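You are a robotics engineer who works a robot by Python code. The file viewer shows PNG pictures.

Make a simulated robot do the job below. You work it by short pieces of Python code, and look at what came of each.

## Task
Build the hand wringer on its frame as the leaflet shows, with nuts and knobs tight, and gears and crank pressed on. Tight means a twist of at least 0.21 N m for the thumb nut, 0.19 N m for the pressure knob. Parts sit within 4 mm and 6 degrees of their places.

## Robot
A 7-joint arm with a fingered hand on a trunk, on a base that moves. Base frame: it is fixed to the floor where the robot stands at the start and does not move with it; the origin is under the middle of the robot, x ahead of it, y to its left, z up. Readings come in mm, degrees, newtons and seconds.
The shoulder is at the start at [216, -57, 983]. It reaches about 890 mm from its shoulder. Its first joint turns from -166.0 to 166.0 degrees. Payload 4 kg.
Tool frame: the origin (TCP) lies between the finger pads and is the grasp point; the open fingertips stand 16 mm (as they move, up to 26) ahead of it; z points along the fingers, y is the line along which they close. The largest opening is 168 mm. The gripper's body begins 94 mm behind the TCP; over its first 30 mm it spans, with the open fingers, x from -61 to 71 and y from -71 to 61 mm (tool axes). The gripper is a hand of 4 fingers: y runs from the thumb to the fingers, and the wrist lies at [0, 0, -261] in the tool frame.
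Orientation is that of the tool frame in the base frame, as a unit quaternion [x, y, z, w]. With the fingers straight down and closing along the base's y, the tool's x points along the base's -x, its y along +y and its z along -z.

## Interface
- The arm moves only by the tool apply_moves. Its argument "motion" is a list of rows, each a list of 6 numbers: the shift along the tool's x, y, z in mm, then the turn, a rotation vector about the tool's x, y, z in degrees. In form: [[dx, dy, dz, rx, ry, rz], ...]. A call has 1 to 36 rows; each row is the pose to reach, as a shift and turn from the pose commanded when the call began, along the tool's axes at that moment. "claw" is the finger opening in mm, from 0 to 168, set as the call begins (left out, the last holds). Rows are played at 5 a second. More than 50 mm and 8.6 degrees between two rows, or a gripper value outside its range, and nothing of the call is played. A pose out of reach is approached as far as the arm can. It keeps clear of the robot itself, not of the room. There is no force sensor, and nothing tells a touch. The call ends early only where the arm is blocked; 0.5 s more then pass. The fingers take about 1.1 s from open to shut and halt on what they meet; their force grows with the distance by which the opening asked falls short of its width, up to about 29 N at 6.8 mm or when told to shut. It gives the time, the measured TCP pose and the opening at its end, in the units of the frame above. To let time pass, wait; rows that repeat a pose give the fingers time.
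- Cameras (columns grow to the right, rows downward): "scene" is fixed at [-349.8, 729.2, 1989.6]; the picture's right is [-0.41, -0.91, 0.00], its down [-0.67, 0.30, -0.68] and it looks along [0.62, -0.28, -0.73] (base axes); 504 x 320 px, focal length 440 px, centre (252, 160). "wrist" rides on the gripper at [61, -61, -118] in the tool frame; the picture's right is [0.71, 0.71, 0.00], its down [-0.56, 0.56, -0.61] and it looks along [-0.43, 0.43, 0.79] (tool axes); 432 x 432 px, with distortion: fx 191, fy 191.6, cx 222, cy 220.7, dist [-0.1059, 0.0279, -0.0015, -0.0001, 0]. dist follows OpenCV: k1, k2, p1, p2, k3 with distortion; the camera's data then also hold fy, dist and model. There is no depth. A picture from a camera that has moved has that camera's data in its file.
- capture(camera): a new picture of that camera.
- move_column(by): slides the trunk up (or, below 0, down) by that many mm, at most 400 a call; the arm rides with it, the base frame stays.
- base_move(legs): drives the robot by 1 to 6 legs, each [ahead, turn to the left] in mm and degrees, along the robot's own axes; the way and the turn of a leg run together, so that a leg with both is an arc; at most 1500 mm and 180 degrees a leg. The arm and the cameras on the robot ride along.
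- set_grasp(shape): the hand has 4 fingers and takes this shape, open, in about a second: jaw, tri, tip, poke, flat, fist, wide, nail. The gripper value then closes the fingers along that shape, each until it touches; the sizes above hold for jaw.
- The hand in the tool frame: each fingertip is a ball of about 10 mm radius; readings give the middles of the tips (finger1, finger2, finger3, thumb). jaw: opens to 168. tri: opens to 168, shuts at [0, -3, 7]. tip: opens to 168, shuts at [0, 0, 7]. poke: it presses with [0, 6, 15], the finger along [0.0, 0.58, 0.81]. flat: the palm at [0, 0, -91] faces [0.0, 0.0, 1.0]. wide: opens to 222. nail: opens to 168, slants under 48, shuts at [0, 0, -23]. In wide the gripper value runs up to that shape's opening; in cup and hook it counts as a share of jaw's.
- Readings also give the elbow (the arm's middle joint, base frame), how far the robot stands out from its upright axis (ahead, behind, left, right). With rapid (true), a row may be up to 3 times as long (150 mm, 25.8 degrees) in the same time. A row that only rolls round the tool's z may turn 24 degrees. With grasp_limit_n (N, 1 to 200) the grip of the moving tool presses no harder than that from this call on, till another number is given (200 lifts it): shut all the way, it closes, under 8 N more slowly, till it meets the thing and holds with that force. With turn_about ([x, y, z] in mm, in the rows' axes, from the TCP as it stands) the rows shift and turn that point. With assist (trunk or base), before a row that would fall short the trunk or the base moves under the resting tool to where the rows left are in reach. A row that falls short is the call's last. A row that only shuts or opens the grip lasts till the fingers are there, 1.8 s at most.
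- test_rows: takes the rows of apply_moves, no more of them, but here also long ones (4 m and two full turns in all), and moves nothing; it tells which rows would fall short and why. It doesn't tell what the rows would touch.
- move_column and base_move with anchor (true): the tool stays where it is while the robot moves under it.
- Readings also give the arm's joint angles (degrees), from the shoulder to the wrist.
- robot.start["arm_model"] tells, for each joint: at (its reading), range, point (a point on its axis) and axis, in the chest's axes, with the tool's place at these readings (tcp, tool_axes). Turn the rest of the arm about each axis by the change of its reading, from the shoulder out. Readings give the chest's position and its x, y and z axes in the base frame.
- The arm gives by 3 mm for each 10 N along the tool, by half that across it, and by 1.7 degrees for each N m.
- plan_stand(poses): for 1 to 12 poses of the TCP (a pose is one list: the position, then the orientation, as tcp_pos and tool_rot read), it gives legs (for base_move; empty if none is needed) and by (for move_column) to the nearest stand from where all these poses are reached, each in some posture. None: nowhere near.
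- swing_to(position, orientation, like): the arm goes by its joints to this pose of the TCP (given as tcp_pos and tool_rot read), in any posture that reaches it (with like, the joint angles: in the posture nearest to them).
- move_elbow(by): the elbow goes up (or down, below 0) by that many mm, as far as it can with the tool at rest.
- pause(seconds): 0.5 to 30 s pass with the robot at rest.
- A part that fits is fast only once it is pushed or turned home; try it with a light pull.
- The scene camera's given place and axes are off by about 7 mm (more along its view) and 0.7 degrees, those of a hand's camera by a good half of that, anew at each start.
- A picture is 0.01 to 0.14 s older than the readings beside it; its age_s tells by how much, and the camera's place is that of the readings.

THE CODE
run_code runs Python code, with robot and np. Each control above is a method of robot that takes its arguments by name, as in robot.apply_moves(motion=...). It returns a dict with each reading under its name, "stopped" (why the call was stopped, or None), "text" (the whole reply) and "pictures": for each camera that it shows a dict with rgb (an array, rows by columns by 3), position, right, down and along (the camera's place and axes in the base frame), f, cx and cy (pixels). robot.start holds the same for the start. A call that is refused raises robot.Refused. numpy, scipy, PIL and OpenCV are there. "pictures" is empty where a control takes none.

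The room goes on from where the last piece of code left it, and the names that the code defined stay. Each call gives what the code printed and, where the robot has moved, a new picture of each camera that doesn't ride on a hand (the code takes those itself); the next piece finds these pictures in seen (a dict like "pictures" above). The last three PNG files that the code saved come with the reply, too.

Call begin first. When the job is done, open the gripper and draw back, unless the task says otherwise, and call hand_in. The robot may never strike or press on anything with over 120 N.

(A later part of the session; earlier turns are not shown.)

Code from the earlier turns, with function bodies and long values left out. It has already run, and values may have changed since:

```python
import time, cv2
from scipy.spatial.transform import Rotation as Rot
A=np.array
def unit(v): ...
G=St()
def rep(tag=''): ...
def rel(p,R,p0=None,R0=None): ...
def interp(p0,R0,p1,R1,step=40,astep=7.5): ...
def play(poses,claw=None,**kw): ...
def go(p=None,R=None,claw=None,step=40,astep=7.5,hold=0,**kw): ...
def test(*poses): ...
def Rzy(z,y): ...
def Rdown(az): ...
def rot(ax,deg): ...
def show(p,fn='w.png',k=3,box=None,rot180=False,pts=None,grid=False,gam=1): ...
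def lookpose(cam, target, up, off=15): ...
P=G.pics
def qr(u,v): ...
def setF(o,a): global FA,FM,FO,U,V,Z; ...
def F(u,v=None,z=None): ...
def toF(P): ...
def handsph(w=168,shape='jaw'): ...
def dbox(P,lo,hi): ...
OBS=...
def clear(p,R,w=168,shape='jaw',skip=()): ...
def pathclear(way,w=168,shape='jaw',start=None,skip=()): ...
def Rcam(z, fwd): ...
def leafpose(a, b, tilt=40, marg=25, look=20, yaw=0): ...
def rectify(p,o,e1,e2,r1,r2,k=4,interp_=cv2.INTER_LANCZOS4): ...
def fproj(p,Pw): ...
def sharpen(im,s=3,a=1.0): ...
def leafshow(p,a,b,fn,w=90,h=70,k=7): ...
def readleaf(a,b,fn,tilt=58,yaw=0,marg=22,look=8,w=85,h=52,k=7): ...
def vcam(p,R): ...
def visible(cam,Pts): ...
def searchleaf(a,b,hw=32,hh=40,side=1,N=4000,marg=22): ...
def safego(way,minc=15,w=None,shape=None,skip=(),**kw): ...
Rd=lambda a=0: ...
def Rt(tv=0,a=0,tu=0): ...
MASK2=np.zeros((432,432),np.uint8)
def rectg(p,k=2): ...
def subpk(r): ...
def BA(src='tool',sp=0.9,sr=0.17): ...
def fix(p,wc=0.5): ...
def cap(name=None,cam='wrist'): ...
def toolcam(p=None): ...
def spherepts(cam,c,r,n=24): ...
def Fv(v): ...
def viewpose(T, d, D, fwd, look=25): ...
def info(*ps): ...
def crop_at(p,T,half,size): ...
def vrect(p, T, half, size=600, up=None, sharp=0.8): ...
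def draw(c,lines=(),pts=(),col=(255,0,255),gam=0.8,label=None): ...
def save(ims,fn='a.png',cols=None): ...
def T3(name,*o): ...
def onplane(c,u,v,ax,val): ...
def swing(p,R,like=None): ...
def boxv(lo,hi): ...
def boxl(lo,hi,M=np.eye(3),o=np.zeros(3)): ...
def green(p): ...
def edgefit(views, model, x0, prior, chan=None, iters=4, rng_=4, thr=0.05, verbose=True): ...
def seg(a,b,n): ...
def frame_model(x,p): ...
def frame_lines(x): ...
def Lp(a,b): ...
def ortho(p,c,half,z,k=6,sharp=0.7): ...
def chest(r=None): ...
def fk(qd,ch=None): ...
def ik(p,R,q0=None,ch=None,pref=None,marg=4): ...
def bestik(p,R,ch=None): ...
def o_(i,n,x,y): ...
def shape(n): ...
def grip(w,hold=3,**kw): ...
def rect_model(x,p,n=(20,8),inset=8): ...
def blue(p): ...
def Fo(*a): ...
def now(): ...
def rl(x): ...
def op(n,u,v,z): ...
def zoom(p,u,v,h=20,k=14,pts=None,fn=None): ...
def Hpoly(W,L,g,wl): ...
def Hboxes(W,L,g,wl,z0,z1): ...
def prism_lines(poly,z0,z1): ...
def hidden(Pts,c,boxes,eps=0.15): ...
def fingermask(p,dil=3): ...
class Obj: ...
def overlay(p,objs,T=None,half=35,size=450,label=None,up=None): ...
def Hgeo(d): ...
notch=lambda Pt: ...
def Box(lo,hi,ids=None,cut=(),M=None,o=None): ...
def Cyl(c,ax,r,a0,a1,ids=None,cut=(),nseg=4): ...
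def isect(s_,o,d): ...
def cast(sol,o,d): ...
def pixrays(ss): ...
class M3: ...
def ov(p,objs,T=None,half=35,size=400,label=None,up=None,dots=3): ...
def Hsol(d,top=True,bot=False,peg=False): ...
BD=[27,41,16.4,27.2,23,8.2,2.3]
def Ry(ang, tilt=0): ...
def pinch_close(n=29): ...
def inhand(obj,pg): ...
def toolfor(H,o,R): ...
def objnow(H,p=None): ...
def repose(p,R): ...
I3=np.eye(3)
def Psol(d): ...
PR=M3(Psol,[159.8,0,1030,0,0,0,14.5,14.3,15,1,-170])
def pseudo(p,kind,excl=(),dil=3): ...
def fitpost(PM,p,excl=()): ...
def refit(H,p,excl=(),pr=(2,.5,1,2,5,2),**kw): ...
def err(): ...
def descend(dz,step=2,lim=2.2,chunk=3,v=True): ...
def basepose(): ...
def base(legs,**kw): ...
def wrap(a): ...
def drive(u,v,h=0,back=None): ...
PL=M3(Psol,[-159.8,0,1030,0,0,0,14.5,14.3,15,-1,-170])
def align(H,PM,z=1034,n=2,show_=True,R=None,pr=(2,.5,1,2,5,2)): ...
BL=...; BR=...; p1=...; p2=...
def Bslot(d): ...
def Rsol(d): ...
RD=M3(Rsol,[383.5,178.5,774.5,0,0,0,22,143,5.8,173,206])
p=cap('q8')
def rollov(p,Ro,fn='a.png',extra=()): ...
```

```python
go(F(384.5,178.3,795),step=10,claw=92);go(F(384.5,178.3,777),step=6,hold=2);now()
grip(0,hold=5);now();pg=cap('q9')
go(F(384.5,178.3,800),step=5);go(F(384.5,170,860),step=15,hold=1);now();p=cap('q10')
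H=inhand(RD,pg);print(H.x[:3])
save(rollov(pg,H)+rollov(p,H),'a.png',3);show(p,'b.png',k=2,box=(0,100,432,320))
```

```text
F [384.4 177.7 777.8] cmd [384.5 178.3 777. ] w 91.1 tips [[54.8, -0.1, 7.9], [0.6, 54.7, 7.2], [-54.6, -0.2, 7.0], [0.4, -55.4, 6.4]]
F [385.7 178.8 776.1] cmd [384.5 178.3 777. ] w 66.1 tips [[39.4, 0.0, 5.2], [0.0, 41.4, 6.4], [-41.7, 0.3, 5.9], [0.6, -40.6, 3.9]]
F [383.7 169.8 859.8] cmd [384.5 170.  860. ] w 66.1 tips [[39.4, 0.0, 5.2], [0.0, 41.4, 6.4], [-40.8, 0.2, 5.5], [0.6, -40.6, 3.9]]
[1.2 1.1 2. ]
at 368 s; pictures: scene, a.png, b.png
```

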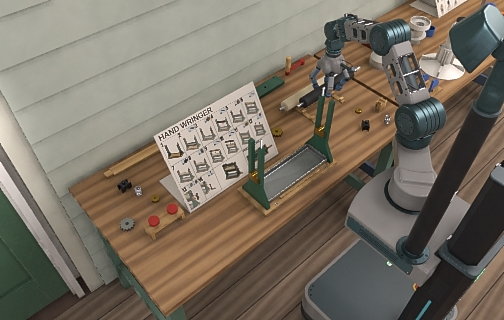

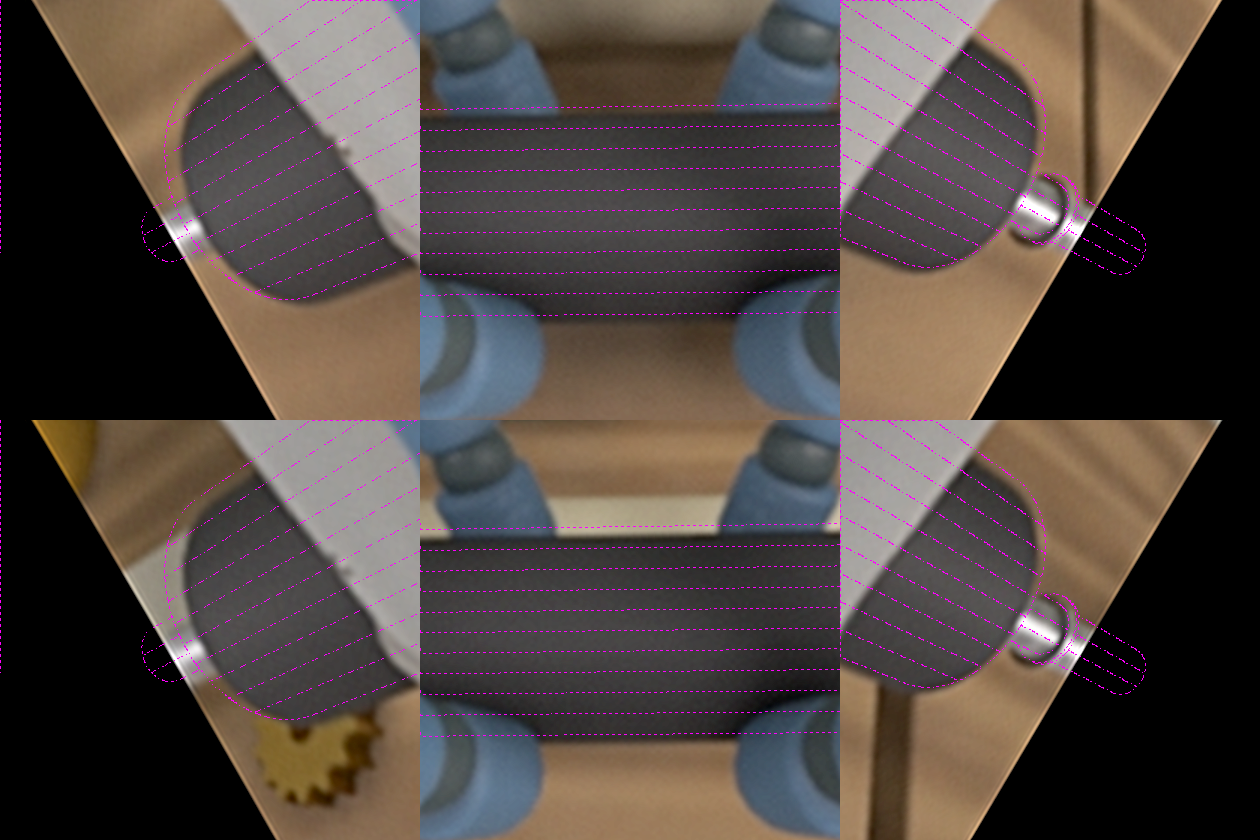

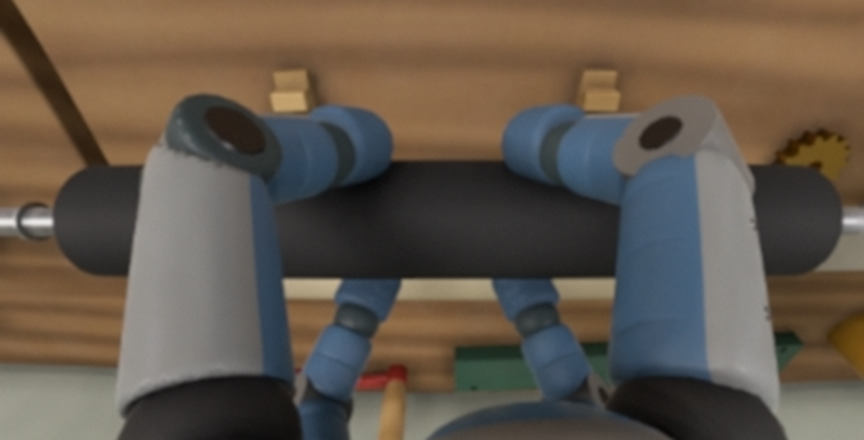

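```python
def Rsol2(d):
    r,hl,rs,l0,l1,lc=d;return [Cyl([0,0],0,r,-hl+1.5,hl-1.5,ids=1,nseg=10),Cyl([0,0],0,r-1.5,-hl,hl,ids=1,nseg=10),Cyl([0,0],0,rs,-l0,l1,ids=30,nseg=5),Cyl([0,0],0,7.7,lc-.5,lc+.5,ids=40,nseg=1,cut=[Cyl([0,0],0,5.9,0,300,ids=50,nseg=1)])]
def rollmask(p):
    m=fingermask(p);k=np.ones((432,432),np.uint8)
    cv2.fillPoly(k,[A([(76,140),(140,140),(148,320),(52,320),(64,185)]),A([(302,140),(365,140),(382,185),(394,320),(298,320)])],0);return m&k
R0h=(FM.T@Rt(0)).T
H=M3(Rsol2,[0,0,4.5,0,0,0,22,143,5.8,173,205,173.8],R0h,'T')
d=dict(p);d['mask']=rollmask(p)
H.fit([d],[3,3,3,1,1,1,.01,3,0,0,0,3],iters=(1,0,0),lum=1,ss=3,pad=4)
print('in roller axes',R0h.T@H.x[:3],R0h.T@H.x[3:6])
save(rollov(p,H),'a.png',3)
```

```text
x [-0.04, -0.92, 3.99, -0.88, -0.29, -0.34, 22.01, 141.45, 5.8, 173.0, 205.0, 172.46] sd [0.13, 0.11, 0.14, 0.44, 0.43, 0.04, 0.01, 0.21, 0.25] res [9.8]
in roller axes [ 0.7 -0.6 -4. ] [0.8 0.4 0.3]
at 368 s; pictures: a.png
```

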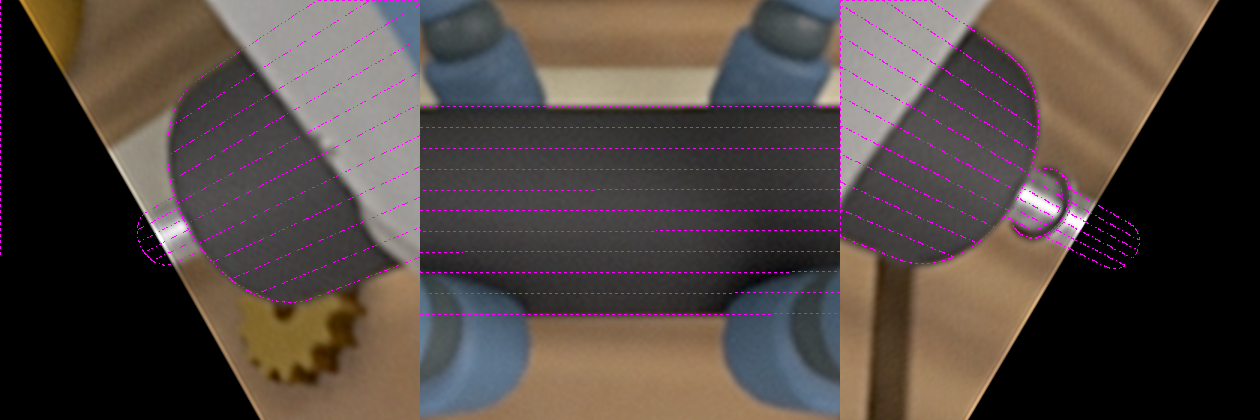

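```python
H.x[3:6]=R0h@A([0,0,0.3]);H.x[:3]=R0h@A([0.3,-0.3,-4.5]);H.x[7]=142.3;H.x[11]=173.4
def rollto(u,v,z,**kw):
    tp,tR=toolfor(H,[u,v,z],I3);return go(tp,tR,**kw)
ws=[toolfor(H,w_,I3) for w_ in([380,80,960],[370,20,1112],[2,0,1112],[2,0,900])];print(test(*ws)[:200])
rollto(380,80,960,step=25);rollto(370,20,1112,step=25);rollto(2,0,1112,step=25,hold=1);rep()
p=cap();save(rollov(p,H,extra=[PR,PL]),'b.png',3)
for z in(1060,1020,960,905):
    rollto(2,0.5,z,step=12,hold=1);print(z,err(),G.last['grip_width'])
rep();p=cap('q11');BL.x[2]=BR.x[2]=864.5;BL.x[10]=BR.x[10]=24
save(rollov(p,H,extra=[BR,BL])+[draw(vrect(p,T,40,420,up=[0,1,0])) for T in([-158,0,895],[0,0,895],[170,0,895])],'a.png',3)
```

```text
every row is in reach
fingertips at the last pose, as now bent (base frame): [[502.0, 203.0, 898.0], [557.0, 220.0, 898.0], [573.0, 165.0, 898.0], [518.0, 149.0, 899.0]]
 t=375.3 tcp [ 537.8  185.6 1116.3] err [ 0.9  1.5 -0.2] rerr [-0.  -0.1  0.2] w 64.6 stop None J [ 28.9 -68.8  -0.2  89.   -1.9  91.2  -2.8]
1060 [ 0.4 -0.1 -1.7] 64.6
1020 [-0.9 -0.8 -0.9] 64.6
960 [-0.9 -0.3 -1.9] 64.6
905 [-0.8  0.6 -2. ] 64.7
 t=382.1 tcp [537.7 185.2 907.5] err [ 0.3  1.  -2. ] rerr [-0.1 -0.2  0.2] w 64.7 stop None J [ 34.  -75.1  11.8 117.2   0.1  50.9  -3.7]
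at 382 s; pictures: scene, b.png, a.png
```

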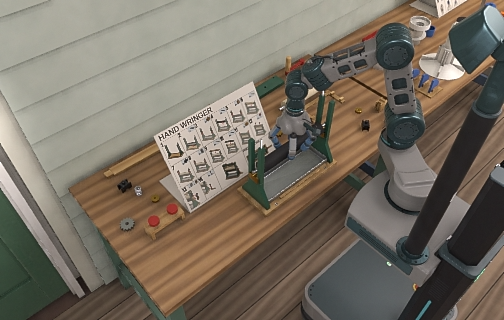

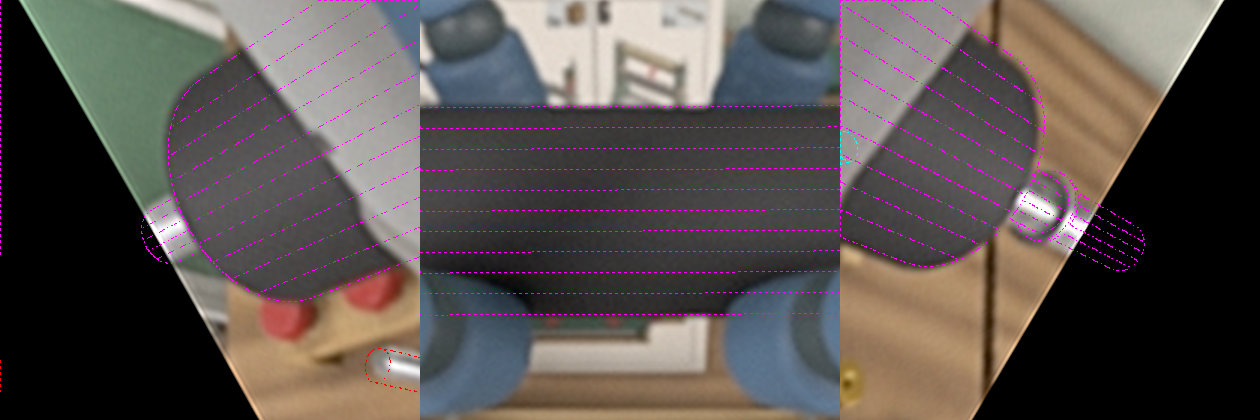

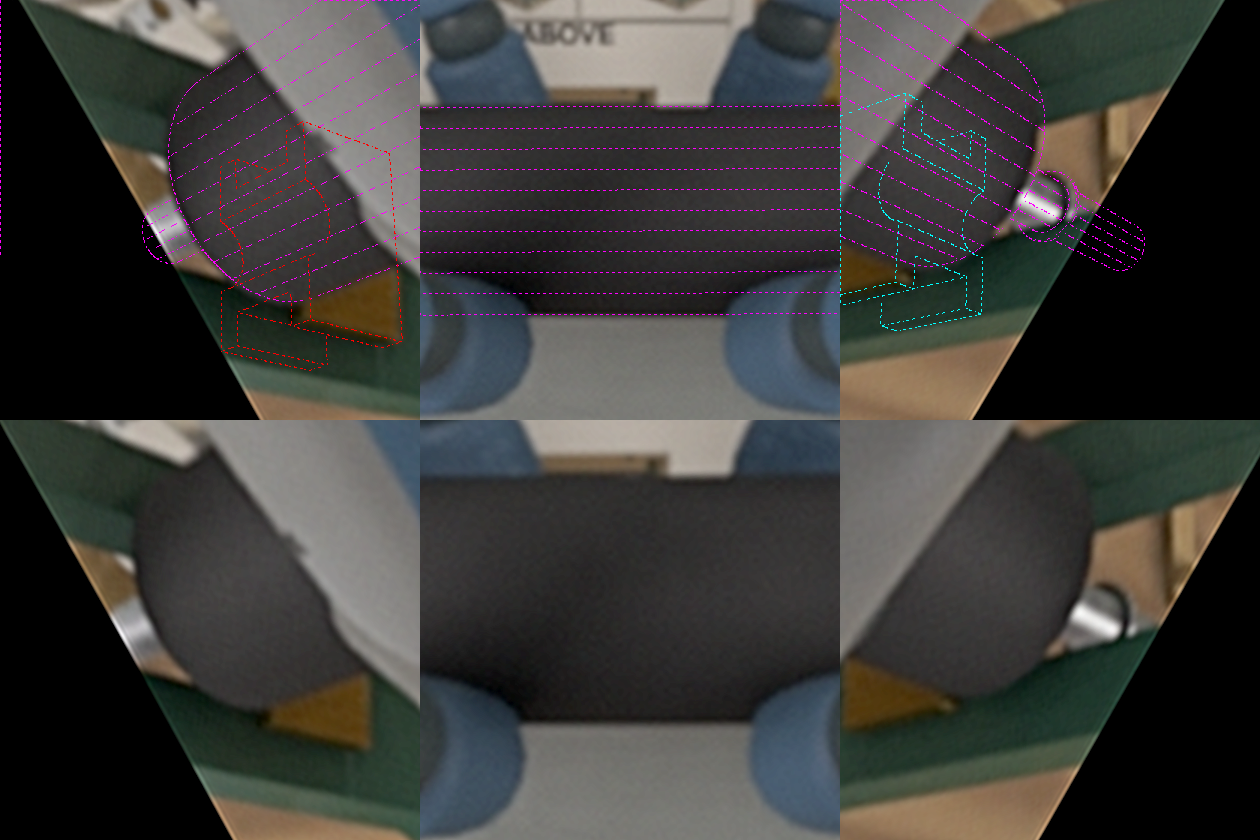

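```python
rollto(2.8,0.5,900,step=4,hold=1)
descend(14,step=2,chunk=2,lim=0.8);now()
grip(100,hold=5);go(G.p+Z*60,step=15);grip(168);p=cap('q12')
RDs=M3(Rsol2,[2,0,888.5,0,0,0,22,142.3,5.8,173,205,173.4])
safego([(F(0,0,1130),Rt(0)),(F(260,0,1130),Rt(0))])
vv=viewpose([175,0,888],[-0.35,0.25,-1],200,[0,1,0],8);info(vv)
save(rollov(p,RDs,extra=[BR,BL]),'a.png',3)
```

```text
z 902.5 [-1.3  0.7 -1. ] 64.7
z 900.5 [-0.8 -1.4 -0.1] 64.7
z 898.5 [-0.2 -0.3 -2.4] 64.7
z 896.5 [-0.8  1.1 -1.3] 64.7
z 894.5 [-1.  -0.4  0.6] 65.1
z 892.5 [-1.  -0.4  2.5] 65.1
F [  1.5   0.4 895. ] cmd [  2.5   0.8 892.5] w 65.1 tips [[39.4, 0.0, 5.2], [0.0, 41.4, 6.4], [-40.8, 0.2, 5.5], [-0.1, -40.6, 6.2]]
[203.   48.1 970.9] z [-32.9   9.2 -94. ] (np.float64(-16.4), 'postR') every row is in reach fingertips at the last pose, as now bent (base f
at 398 s; pictures: scene, a.png
```

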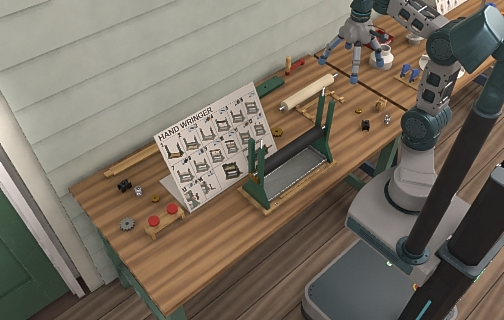

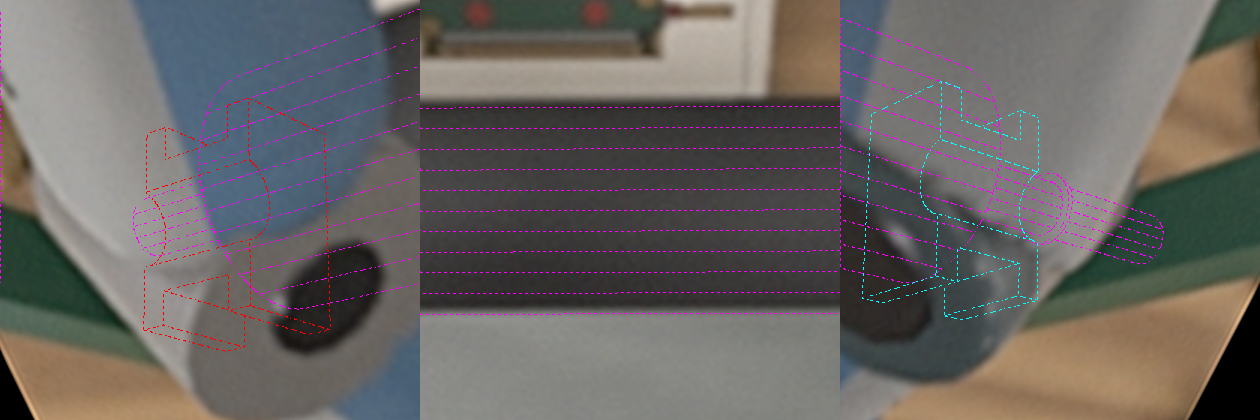

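```python
OBS['rollerD']=([-175,-23,865],[208,23,913]);OBS['rollers']=([245,243,700],[527,291,799])
def findview(T,dirs,Ds=(170,200,230,260),looks=(5,20,35),fwds=([0,0,1],[0,1,0],[-1,0,0],[1,0,0],[0,-1,0]),marg=20,n=1):
    o=[]
    for D in Ds:
        for d in dirs:
            for l in looks:
                for f in fwds:
                    if abs(unit(f)@unit(d))>.9: continue
                    p_,R=viewpose(T,d,D,f,l)
                    if R[2,2]>-0.3 or clear(p_,R)[0]<marg: continue
                    qq,e=ik(p_,R)
                    if e<1: o.append((np.degrees(Rot.from_matrix(R@G.R.T).magnitude())+D,p_,R))
        if o: break
    o.sort(key=lambda t:t[0]);return [t[1:] for t in o[:n]]
vv=findview([175,0,890],[[-0.5,0.3,-1],[-0.7,0.3,-1],[-1,0.3,-1]])[0];info(vv)
if safego([(vv[0]+Z*80+U*40,vv[1]),vv]):
    p=cap('q13');RDs.x[2]=890.3
    save([ov(p,[RDs,BR],T=[178,0,888],half=35,size=550),draw(vrect(p,[178,0,888],35,550))],'a.png');print(toF(p['position']))
```

```text
[261.9  -2.4 901.2] z [-50.9  24.7 -82.5] (np.float64(29.5), 'postR') would fall short: row 1 (row 1: joint 5, 6 at its end (1 is at the sho
NOT MOVED [(np.float64(22.5), 'studR'), (np.float64(29.5), 'postR')] would fall short: row 1, 2 (row 1: joint 5, 6 at its end (1 is at the shoulder); short by 18.0 mm and 11.0 degrees; another posture of the arm reaches the last pose; with assist the robot looks for a place from which the rows are in reach)
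fingertips at the last pose, as now bent (base frame): [[647.0, 9.0, 947.0], [699.0, -95.0, 883.0], [578.0, -133.0, 844.0], [526.0, -29.0, 908.0]]
at 398 s; pictures: scene
```

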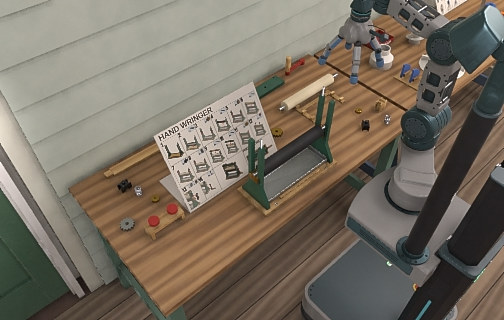

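```python
if safego([(F(310,0,1120),Rt(0,30)),(F(300,0,1030),Rt(0,70)),(F(280,0,945),Rt(0,70))]):
    rep();p=cap('q13');RDs.x[2]=890.3
    save([ov(p,[RDs,BR],T=[178,0,888],half=35,size=550),draw(vrect(p,[178,0,888],35,550))],'a.png');print(toF(p['position']))
```

```text
t=402.7 tcp [619.5 -81.7 948.1] err [0.3 0.1 3.1] rerr [-0.1  0.3 -0.2] w 167.4 stop None J [  69.1  -69.6    7.2  114.7    0.    58.3 -114.2]
[ 358.9  -27.3 1062. ]
at 403 s; pictures: scene, a.png
```

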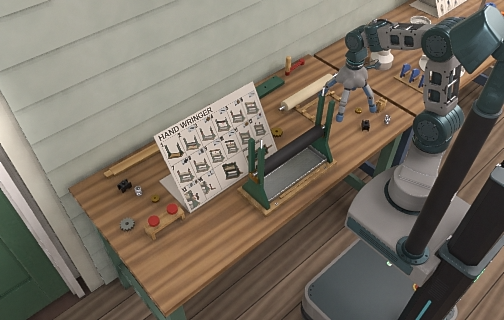

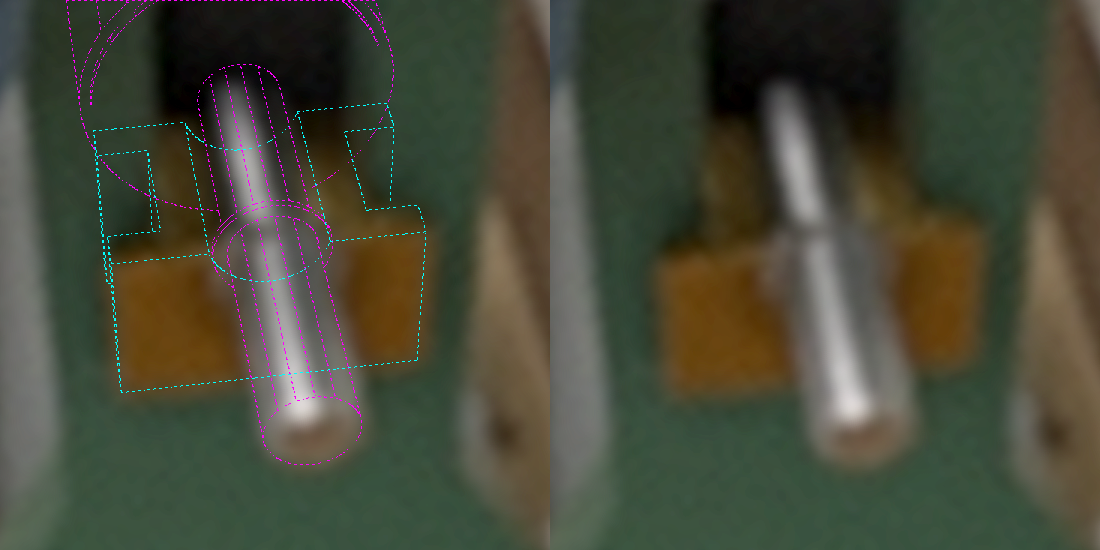

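```python
safego([(F(330,60,1020),Rt(10,45))]);repose(F(300,150,1030),Rt(25,45))
if safego([(F(200,290,960),Rt(30,55))]):
    rep();p=cap('bk1');show(p,'a.png',rot180=True,k=2.5);save([ortho(p,(0,340),(300,190),750,2)],'b.png')
```

```text
like [ 31.4 -12.3  -3.3 114.6 -11.1  44.3 -99.6] 0.0
 t=406.1 tcp [ 768.8  -56.6 1029.8] err [ 0.4 -0.2 -0.2] rerr [ 0.2  0.  -0.1] w 167.4 stop None J [ 31.4 -11.8  -3.3 114.6 -11.7  44.4 -99.4]
 t=407.6 tcp [869.5  79.5 960.8] err [-2.9 -1.2  0.8] rerr [-0.1  0.   0. ] w 167.4 stop None J [  18.3  -14.8   20.8  100.6   -1.9   28.7 -102.1]
at 408 s; pictures: scene, a.png, b.png
```

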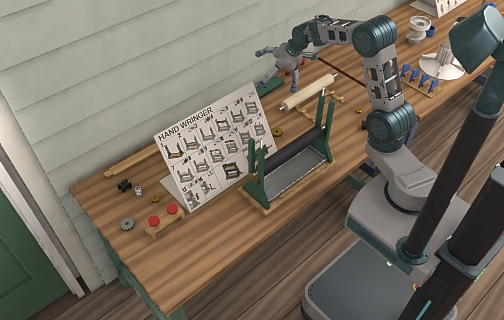

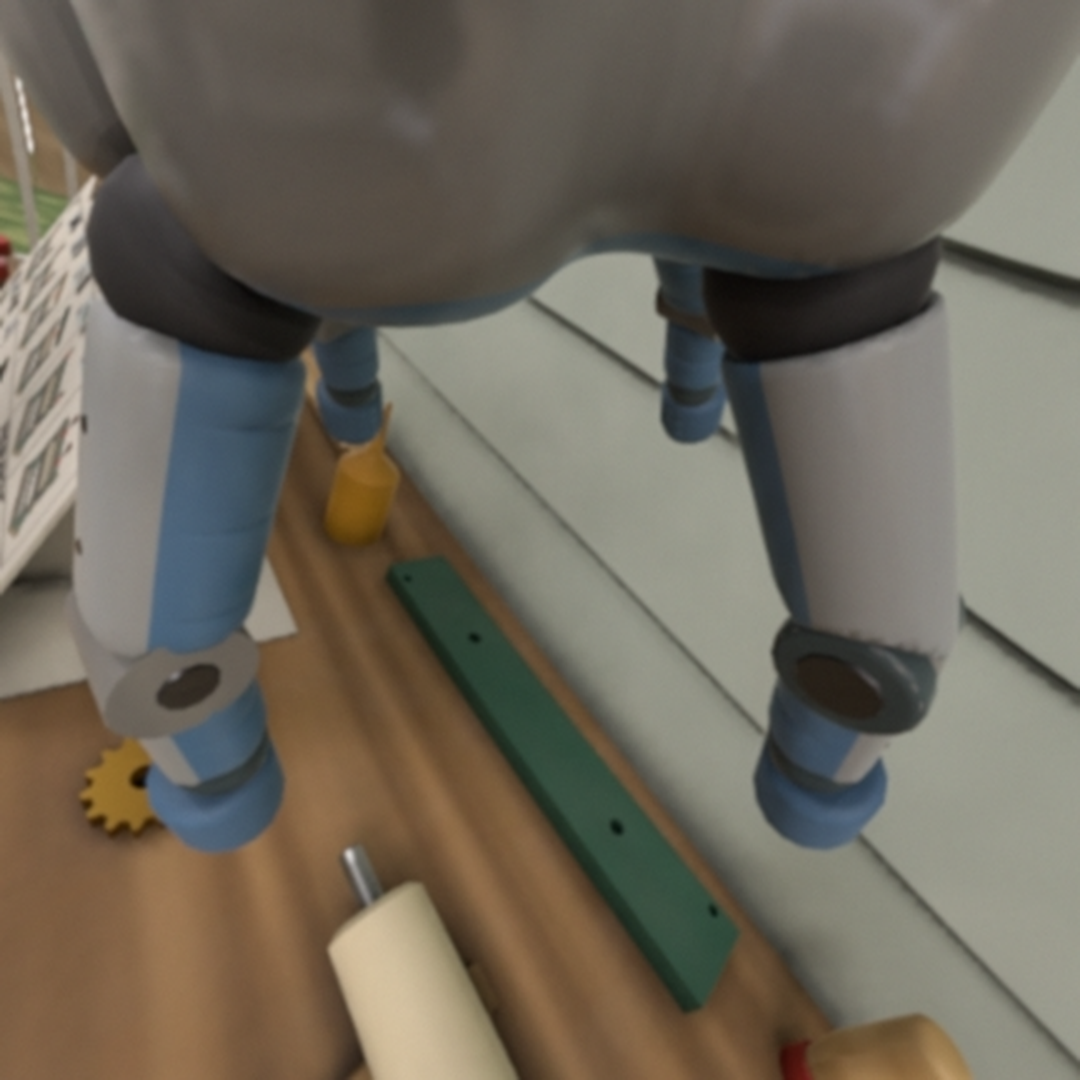

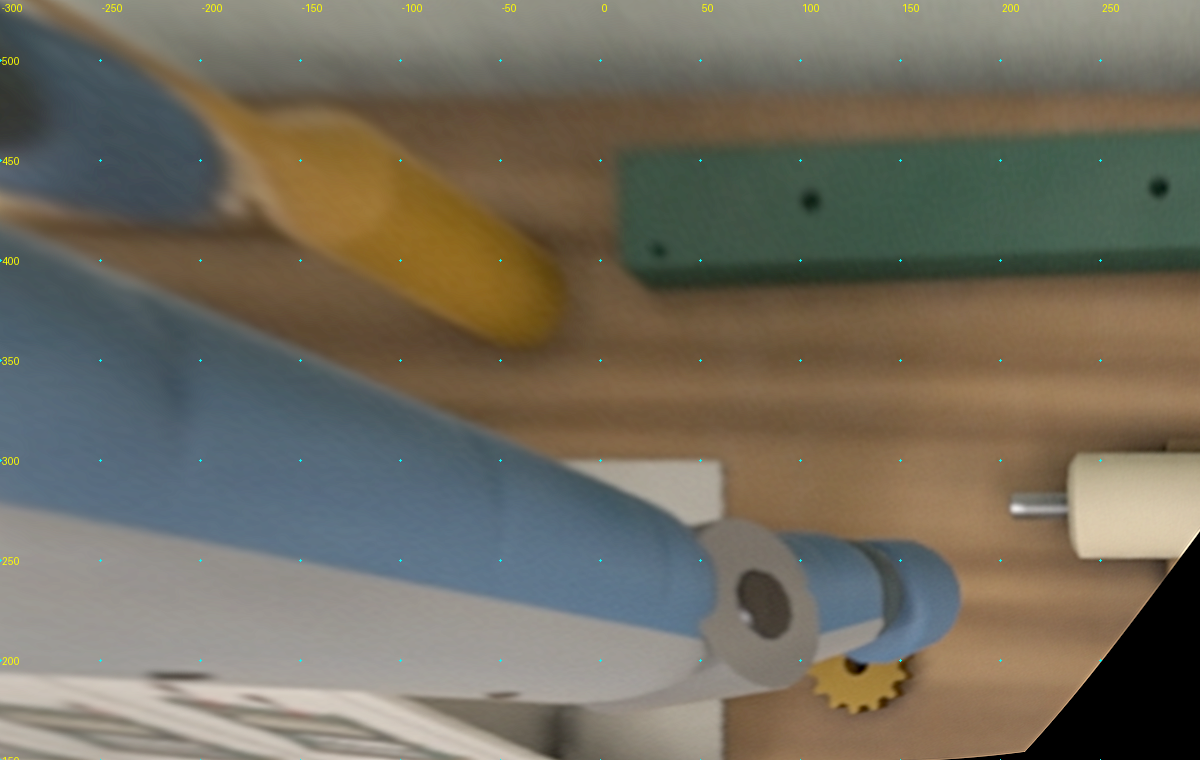

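```python
OBS['wall']=([-3000,490,0],[3000,900,3000]);OBS['oil']=([-75,355,740],[-15,425,880])
Rv=Rcam(Fv([-0.45,0.35,-1]),Fv([-1,0.05,0]))
if safego([(F(170,340,990),Rv)]):
    rep();p=cap('bk2');show(p,'a.png',rot180=True,k=4,box=(100,90,340,310),gam=.8);save([ortho(p,(-200,340),(350,170),750,1.7)],'b.png')
```

```text
NOT MOVED [(np.float64(36.2), 'leaf')] would fall short: row 1 (row 1: the arm can't take that pose from this posture; short by 5.0 mm and 3.0 degrees; no clear posture reaches the last pose from here; it does with the base 100.0 mm ahead and 0.0 to the left; it does with the tool turned by [-6.0, -12.0, -7.0] degrees about the base axes; with assist the robot looks for a place from which the rows are in reach)
fingertips at the last p
at 408 s; pictures: scene
```

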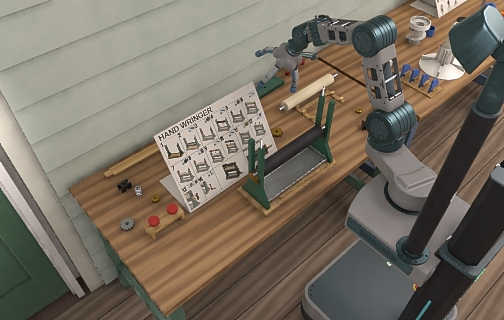

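```python
Rv=Rcam(Fv([-0.45,0.45,-1]),Fv([-1,0.05,0]))
if safego([(F(180,340,960),Rv)]):
    rep();p=cap('bk2');show(p,'a.png',rot180=True,k=4,box=(100,90,340,310),gam=.8);save([ortho(p,(-200,340),(350,170),750,1.7)],'b.png')
```

```text
t=409.3 tcp [913.  114.5 960. ] err [-1.2 -0.1  0. ] rerr [-0.2  0.  -0.1] w 167.4 stop None J [  23.7   -7.7   47.5   59.4  -43.2   47.2 -114. ]
at 409 s; pictures: scene, a.png, b.png
```

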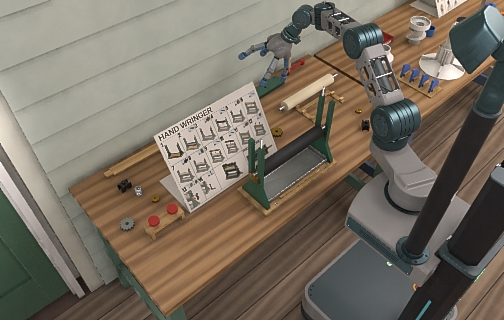

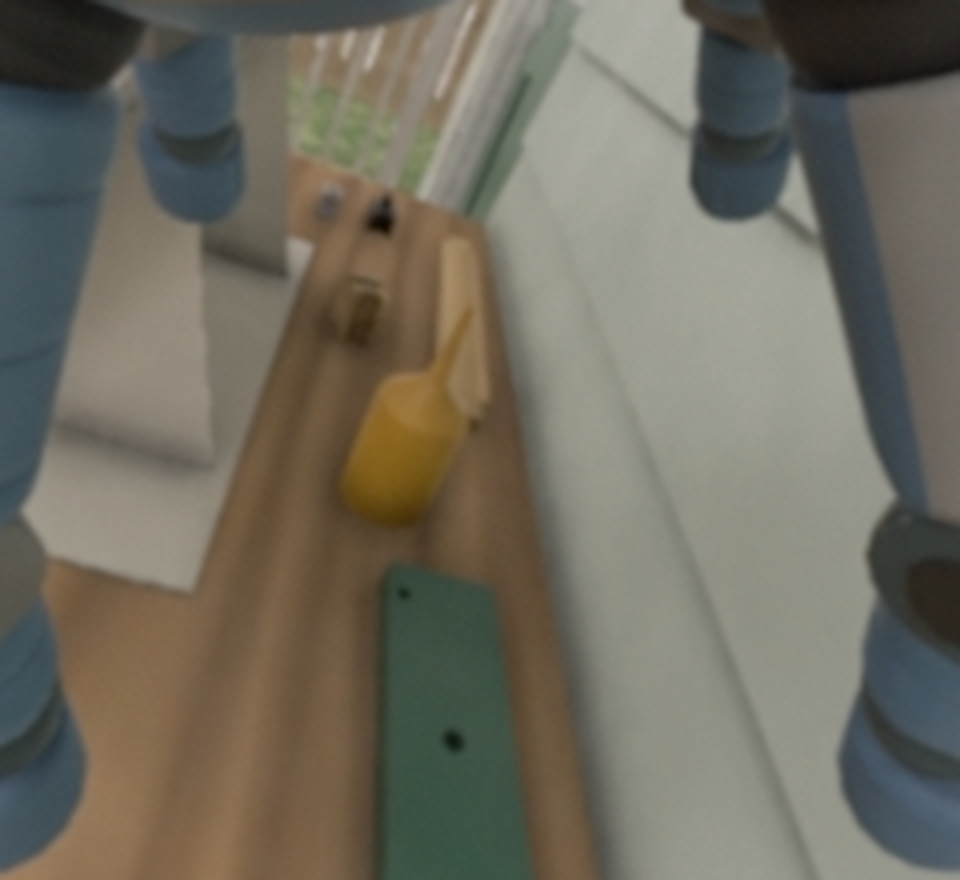

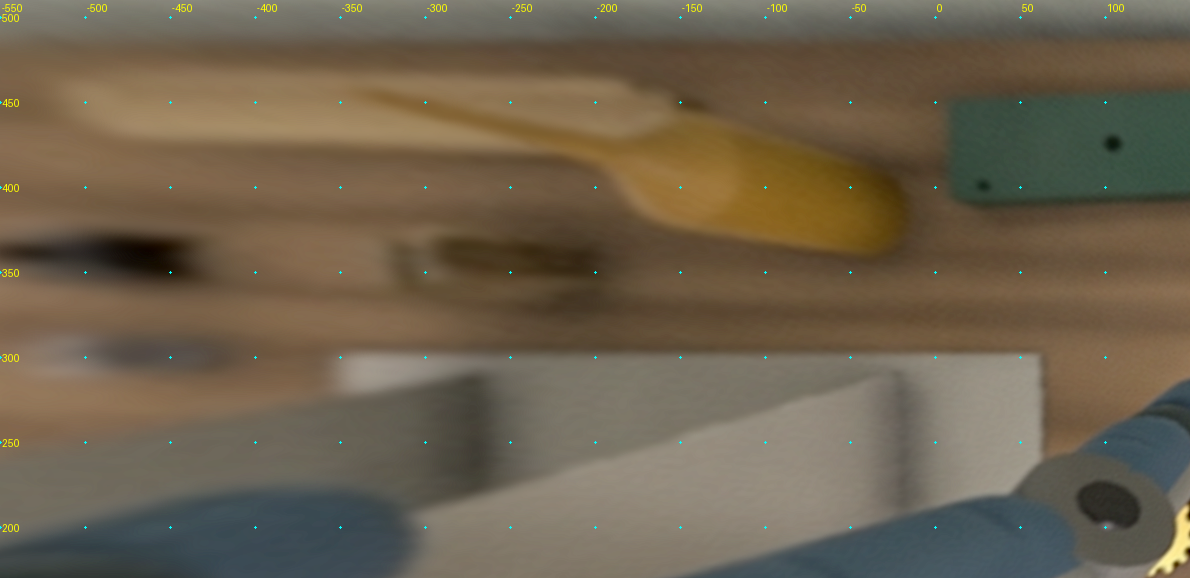

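```python
safego([(F(300,200,1000),Rt(20,45))]);repose(F(450,60,1000),Rt(5,0))
ok=safego([(F(550,40,880),Rt(0,0))]);cap('w1');rep()
ok=safego([(F(530,10,850),Rt(0,-90))]);cap('w2');rep()
ok=safego([(F(530,30,850),Rt(0,0)),(F(520,40,850),Rt(0,60))]);cap('w3');rep()
def Wsol(d): return Hsol(d,True,True)
W1=M3(Wsol,[550,15,741.5,0,0,-92,27,41,16.4,27.2,44,8.2,2.3])
vs=[P[n] for n in('w1','w2','w3','r5','r3')]
save([ortho(P['w1'],(570,20),(180,120),760,2.5)],'b.png')
save([ov(p,[W1],half=42) for p in vs],'a.png',3)
```

```text
like [ 38.4  -0.4  11.3  98.5  -7.6  66.  -75.8] 0.0
 t=412.3 tcp [ 727.4 -227.7 1000.5] err [ 0.4 -1.4  0.5] rerr [ 0.2 -0.4 -0.4] w 167.4 stop None J [ 36.7   2.4  11.2  98.6  -8.1  65.9 -76.1]
 t=413.6 tcp [ 736.7 -329.8  882.5] err [-0.8 -2.   2.5] rerr [0.1 0.2 0.1] w 167.4 stop None J [ 42.8   2.7  34.1  89.    0.   57.1 -90.5]
 t=416.4 tcp [ 702.8 -318.6  850.1] err [-0.2 -1.   0.1] rerr [ 0.2 -0.   0. ] w 167.4 stop None J [31.2 19.9 32.1 99.8 -0.2 48.1 -5.9]
 t=421.1 tcp [ 727.5 -300.5  850. ] err [-1.1 -1.4  0. ] rerr [0.2 0.3 0.3] w 167.4 stop None J [  48.1   -7.9   34.    96.7    0.2   49.6 -145.4]
at 421 s; pictures: scene, b.png, a.png
```

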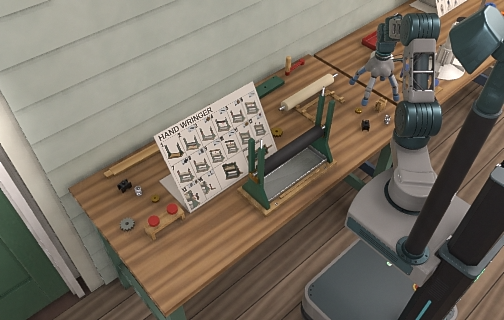

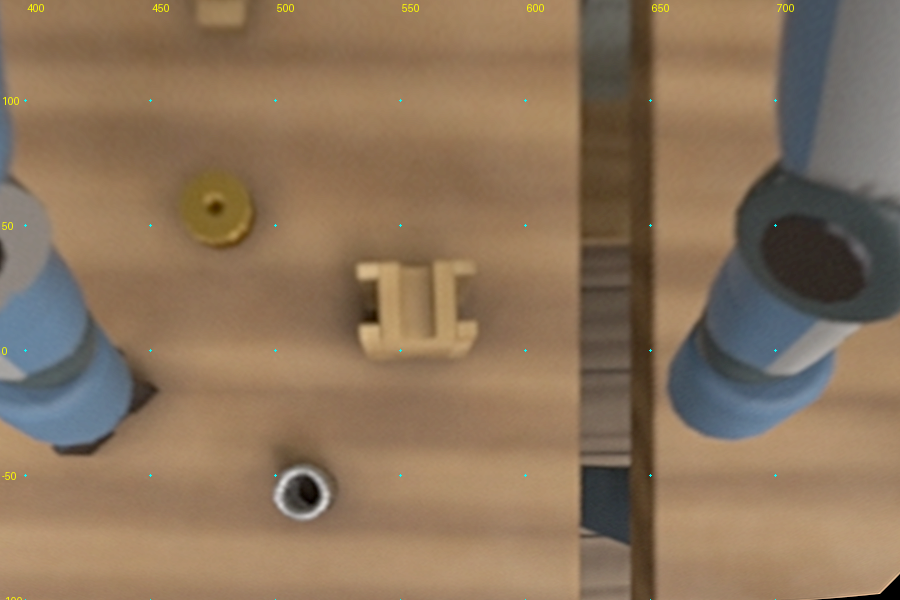

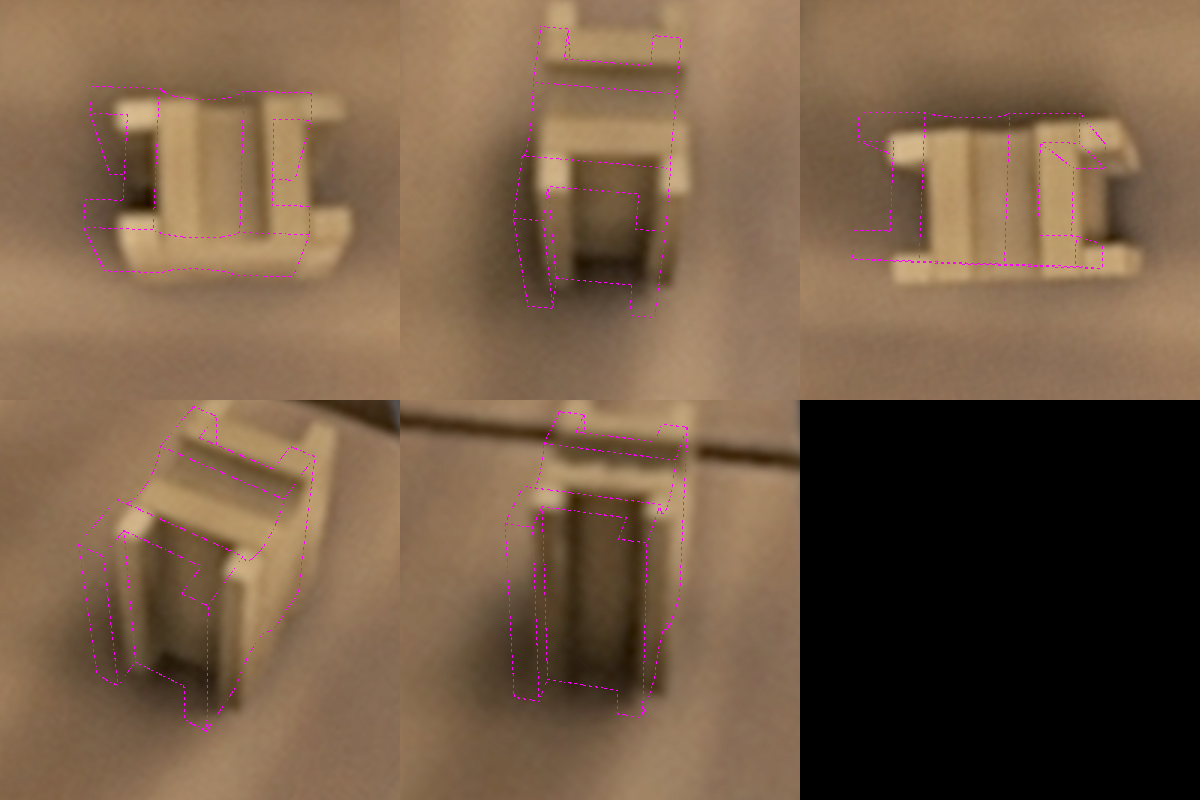

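```python
W1.x[:]=[556,13,741.5,0,0,-89,27,42,16.4,27.2,44,8.2,2.3]
W1.fit(vs,[5,5,1,0,0,5,1,1,1,1,3,2,2],iters=(1.5,0,0),lum=0.7)
save([ov(p,[W1],half=42,T=W1.x[:3]+[0,0,22]) for p in vs[1:4]],'a.png',3)
```

```text
x [556.95, 12.24, 745.78, 0.0, 0.0, -88.45, 27.21, 43.17, 17.27, 26.26, 40.08, 7.32, 2.34] sd [0.06, 0.05, 0.45, 0.14, 0.11, 0.2, 0.18, 0.16, 0.47, 0.16, 0.39] res [5.4, 7.6, 5.3, 7.7, 8.9]
at 421 s; pictures: a.png
```

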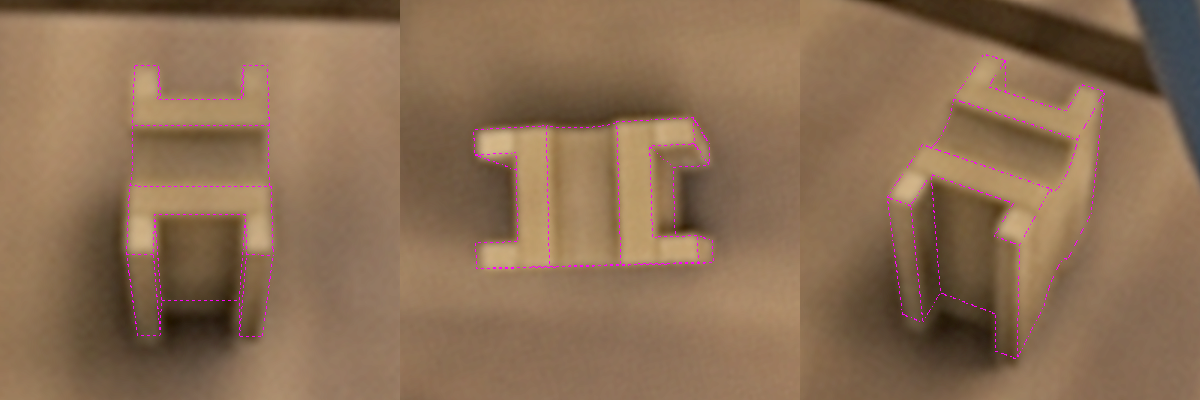

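```python
WD=[27.2,42.6,17,26.6,44,7.5,2.3];W1=M3(Wsol,[556.9,12.3,742,0,0,-88.45,*WD])
def pick_tip(ob,ang,z,w=48,force=200,hover=42,lum=.7,fitpr=None,maxshift=3):
    u,v=ob.x[:2];R=Ry(ang)
    if G.last['shape']!='tip': shape('tip')
    go(F(u,v,z+hover+40),R,claw=w+10,step=25);go(F(u,v,z+hover),step=15,hold=1);p=cap('hov')
    o2=M3(ob.geo,ob.x.copy());o2.fit([p],fitpr or [5,5,0,0,0,5]+[0]*(len(ob.x)-6),iters=(1.5,0),lum=lum)
    save([ov(p,[o2],half=42,T=o2.x[:3]+[0,0,15])],'b.png')
    if np.linalg.norm(o2.x[:2]-ob.x[:2])>maxshift or o2.res[0]>14: print('MOVED?');return None
    ob.x[:2]=(ob.x[:2]+o2.x[:2])/2;u,v=ob.x[:2]
    go(F(u,v,z+15),step=10,claw=w);go(F(u,v,z),step=5,hold=2);now()
    grip(0,hold=5,grasp_limit_n=force);now();pg=cap('pg')
    go(F(u,v,z+24),step=6);go(F(u,v,z+70),step=20,hold=1);now();cap('lift')
    H=inhand(ob,pg);H.R0=np.round(H.R0);return H
safego([(F(550,12,880),Ry(91.55))])
H=pick_tip(W1,91.55,778)
if H:
    H.x[1]=(G.last['fingertips'][1][1]+G.last['fingertips'][3][1])/2;print(H.x[:3])
    H.fit([P['lift']],[3,1,1,2,5,2,0,0,0,0,0,0,0],iters=(1.5,0,0),lum=.7);save([ov(P['lift'],[H],size=500,T=toF(G.p)-[0,0,12])],'a.png')
```

```text
x [557.49, 12.6, 742.0, 0.0, 0.0, -88.51, 27.2, 42.6, 17.0, 26.6, 44.0, 7.5, 2.3] sd [0.1, 0.12, 0.33] res [7.4]
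F [557.3  11.8 778. ] cmd [557.2  12.4 778. ] w 47.9 tips [[124.2, -0.2, -13.0], [-0.2, 32.8, 5.9], [-125.0, -1.6, -13.0], [-0.3, -32.6, 6.7]]
F [557.3  11.8 777.9] cmd [557.2  12.4 778. ] w 23.1 tips [[99.3, -0.4, 4.4], [-0.1, 19.9, 6.8], [-103.7, 0.8, 2.0], [-0.1, -18.9, 4.8]]
F [557.6  13.4 849. ] cmd [557.2  12.4 848. ] w 23.0 tips [[96.7, -0.1, 5.6], [-0.1, 19.9, 6.8], [-97.7, 0.5, 4.4], [-0.1, -18.9, 4.8]]
[-0.1  0.5 35.9]
x [-1.83, -0.4, 36.16, 0.75, 0.19, 1.44, 27.2, 42.6, 17.0, 26.6, 44.0, 7.5, 2.3] sd [0.54, 0.46, 0.61, 0.53, 0.72, 0.48] res [11.9]
at 435 s; pictures: scene, b.png, a.png
```

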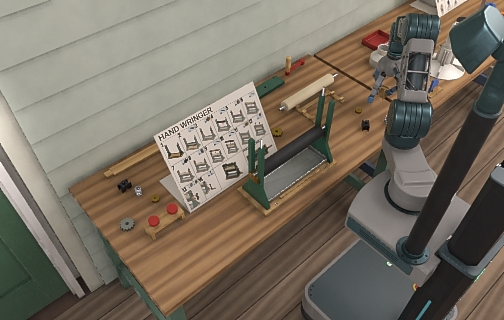

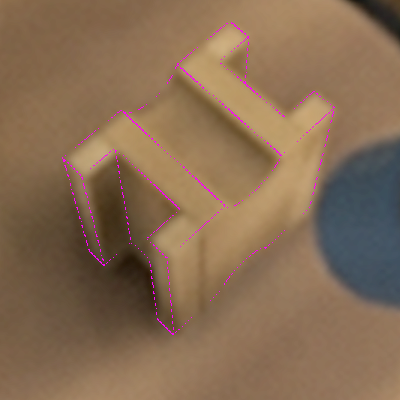

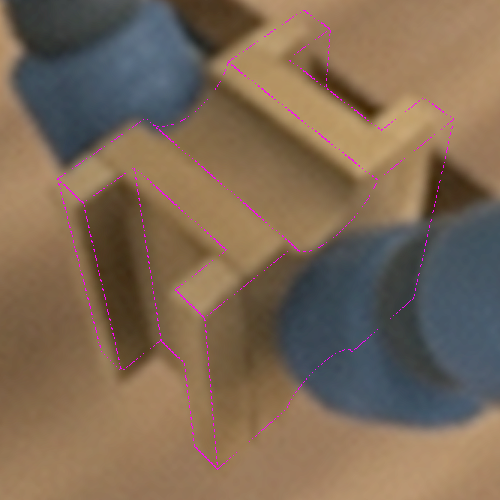

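```python
safego([(F(500,30,980),Ry(110)),(F(380,100,1060),Rt(42,0))],step=25);rep()
p=cap('wall');H.x[:6]=[-0.1,0.5,35.9,0,0,0]
H.fit([p],[3,.7,1,2,5,2,0,0,0,0,0,0,0],iters=(1.5,0,0),lum=.5);print(G.last['fingertips'])
save([ov(p,[H],size=500,T=toF(G.p+G.R[:,2]*12))],'a.png')
```

```text
t=438.1 tcp [ 744.7 -147.2 1059.7] err [ 0.3  0.4 -0.3] rerr [ 0.3  0.1 -0.2] w 22.9 stop None J [ 41.7   5.1 -14.3 128.9 -34.   29.1 -64.9]
x [-1.69, 0.7, 38.6, -0.18, 0.84, -1.46, 27.2, 42.6, 17.0, 26.6, 44.0, 7.5, 2.3] sd [0.19, 0.18, 0.3, 0.23, 0.29, 0.23] res [6.5]
[[96.7, -0.1, 5.6], [0.3, 18.7, 5.3], [-97.7, 0.5, 4.4], [0.2, -19.9, 6.7]]
at 438 s; pictures: scene, a.png
```

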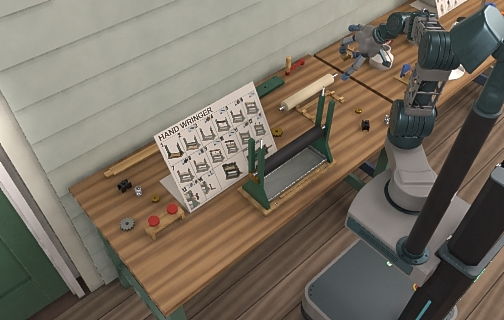

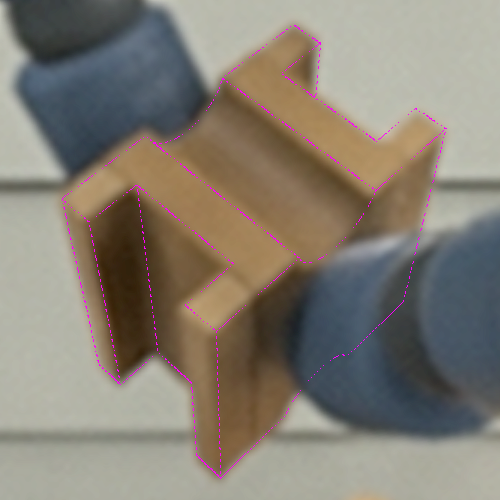

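```python
H.x[:6]=[-0.6,-0.5,36.3,0,0,0];H.fit([p],[3,.25,.25,1,5,1,0,0,0,0,0,0,0],iters=(0,0),lum=.5);Hx=H.x.copy()
safego([(F(330,0,1140),Rt(10,30)),(F(160,0,1140),Ry(180))],step=25);rep()
def align2(H,PM,z=1034,R=None,fn='a.png',zT=1040):
    R=I3 if R is None else R
    tp,tR=toolfor(H,[PM.x[0],PM.x[1],z+14],R);go(tp+Z*25,tR,step=15);go(tp,tR,step=10,hold=1);ds=[]
    for zz in(z+14,z+6,z):
        tp,tR=toolfor(H,[PM.x[0],PM.x[1],zz],R);go(tp,tR,step=5,hold=2);p=cap('al')
        Q=fitpost(PM,p,[H]);o,rv=objnow(H,p);ds.append(Q.x[:2]-o[:2]);print('post',Q.x[:2].round(2).tolist(),Q.sd.round(2).tolist(),'obj',o.round(2).tolist(),rv)
    f=G.last['fingertips'];print('tips mid y',round((f[1][1]+f[3][1])/2,2),'model',H.x[1].round(2))
    save([ov(p,[Q,H],T=[PM.x[0],0,zT],half=45,size=600),draw(vrect(p,[PM.x[0],0,zT],45,600))],fn)
    return np.mean(ds,0)
d=align2(H,PR,1033,zT=1050);print(d)
```

```text
x [-1.21, -0.3, 36.81, -0.18, 0.26, -0.75, 27.2, 42.6, 17.0, 26.6, 44.0, 7.5, 2.3] sd [0.17, 0.14, 0.19, 0.21, 0.29, 0.23] res [6.5]
 t=442.4 tcp [ 583.4   33.7 1140.3] err [-0.2  0.9  0.3] rerr [0.1 0.1 0.2] w 23.0 stop None J [ 55.3 -75.1  -1.1  85.3   1.7  95.8 -71.9]
post [159.9, -0.52] [0.13, 0.11] obj [159.78, -0.19, 1046.7] [0. 0. 0.]
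post [159.45, -0.74] [0.11, 0.12] obj [160.08, 0.24, 1038.1] [0. 0. 0.]
post [159.72, -0.7] [0.17, 0.13] obj [159.69, -0.32, 1033.2] [0. 0. 0.]
tips mid y -0.6 model -0.3
[-0.2 -0.6]
at 448 s; pictures: scene, a.png
```

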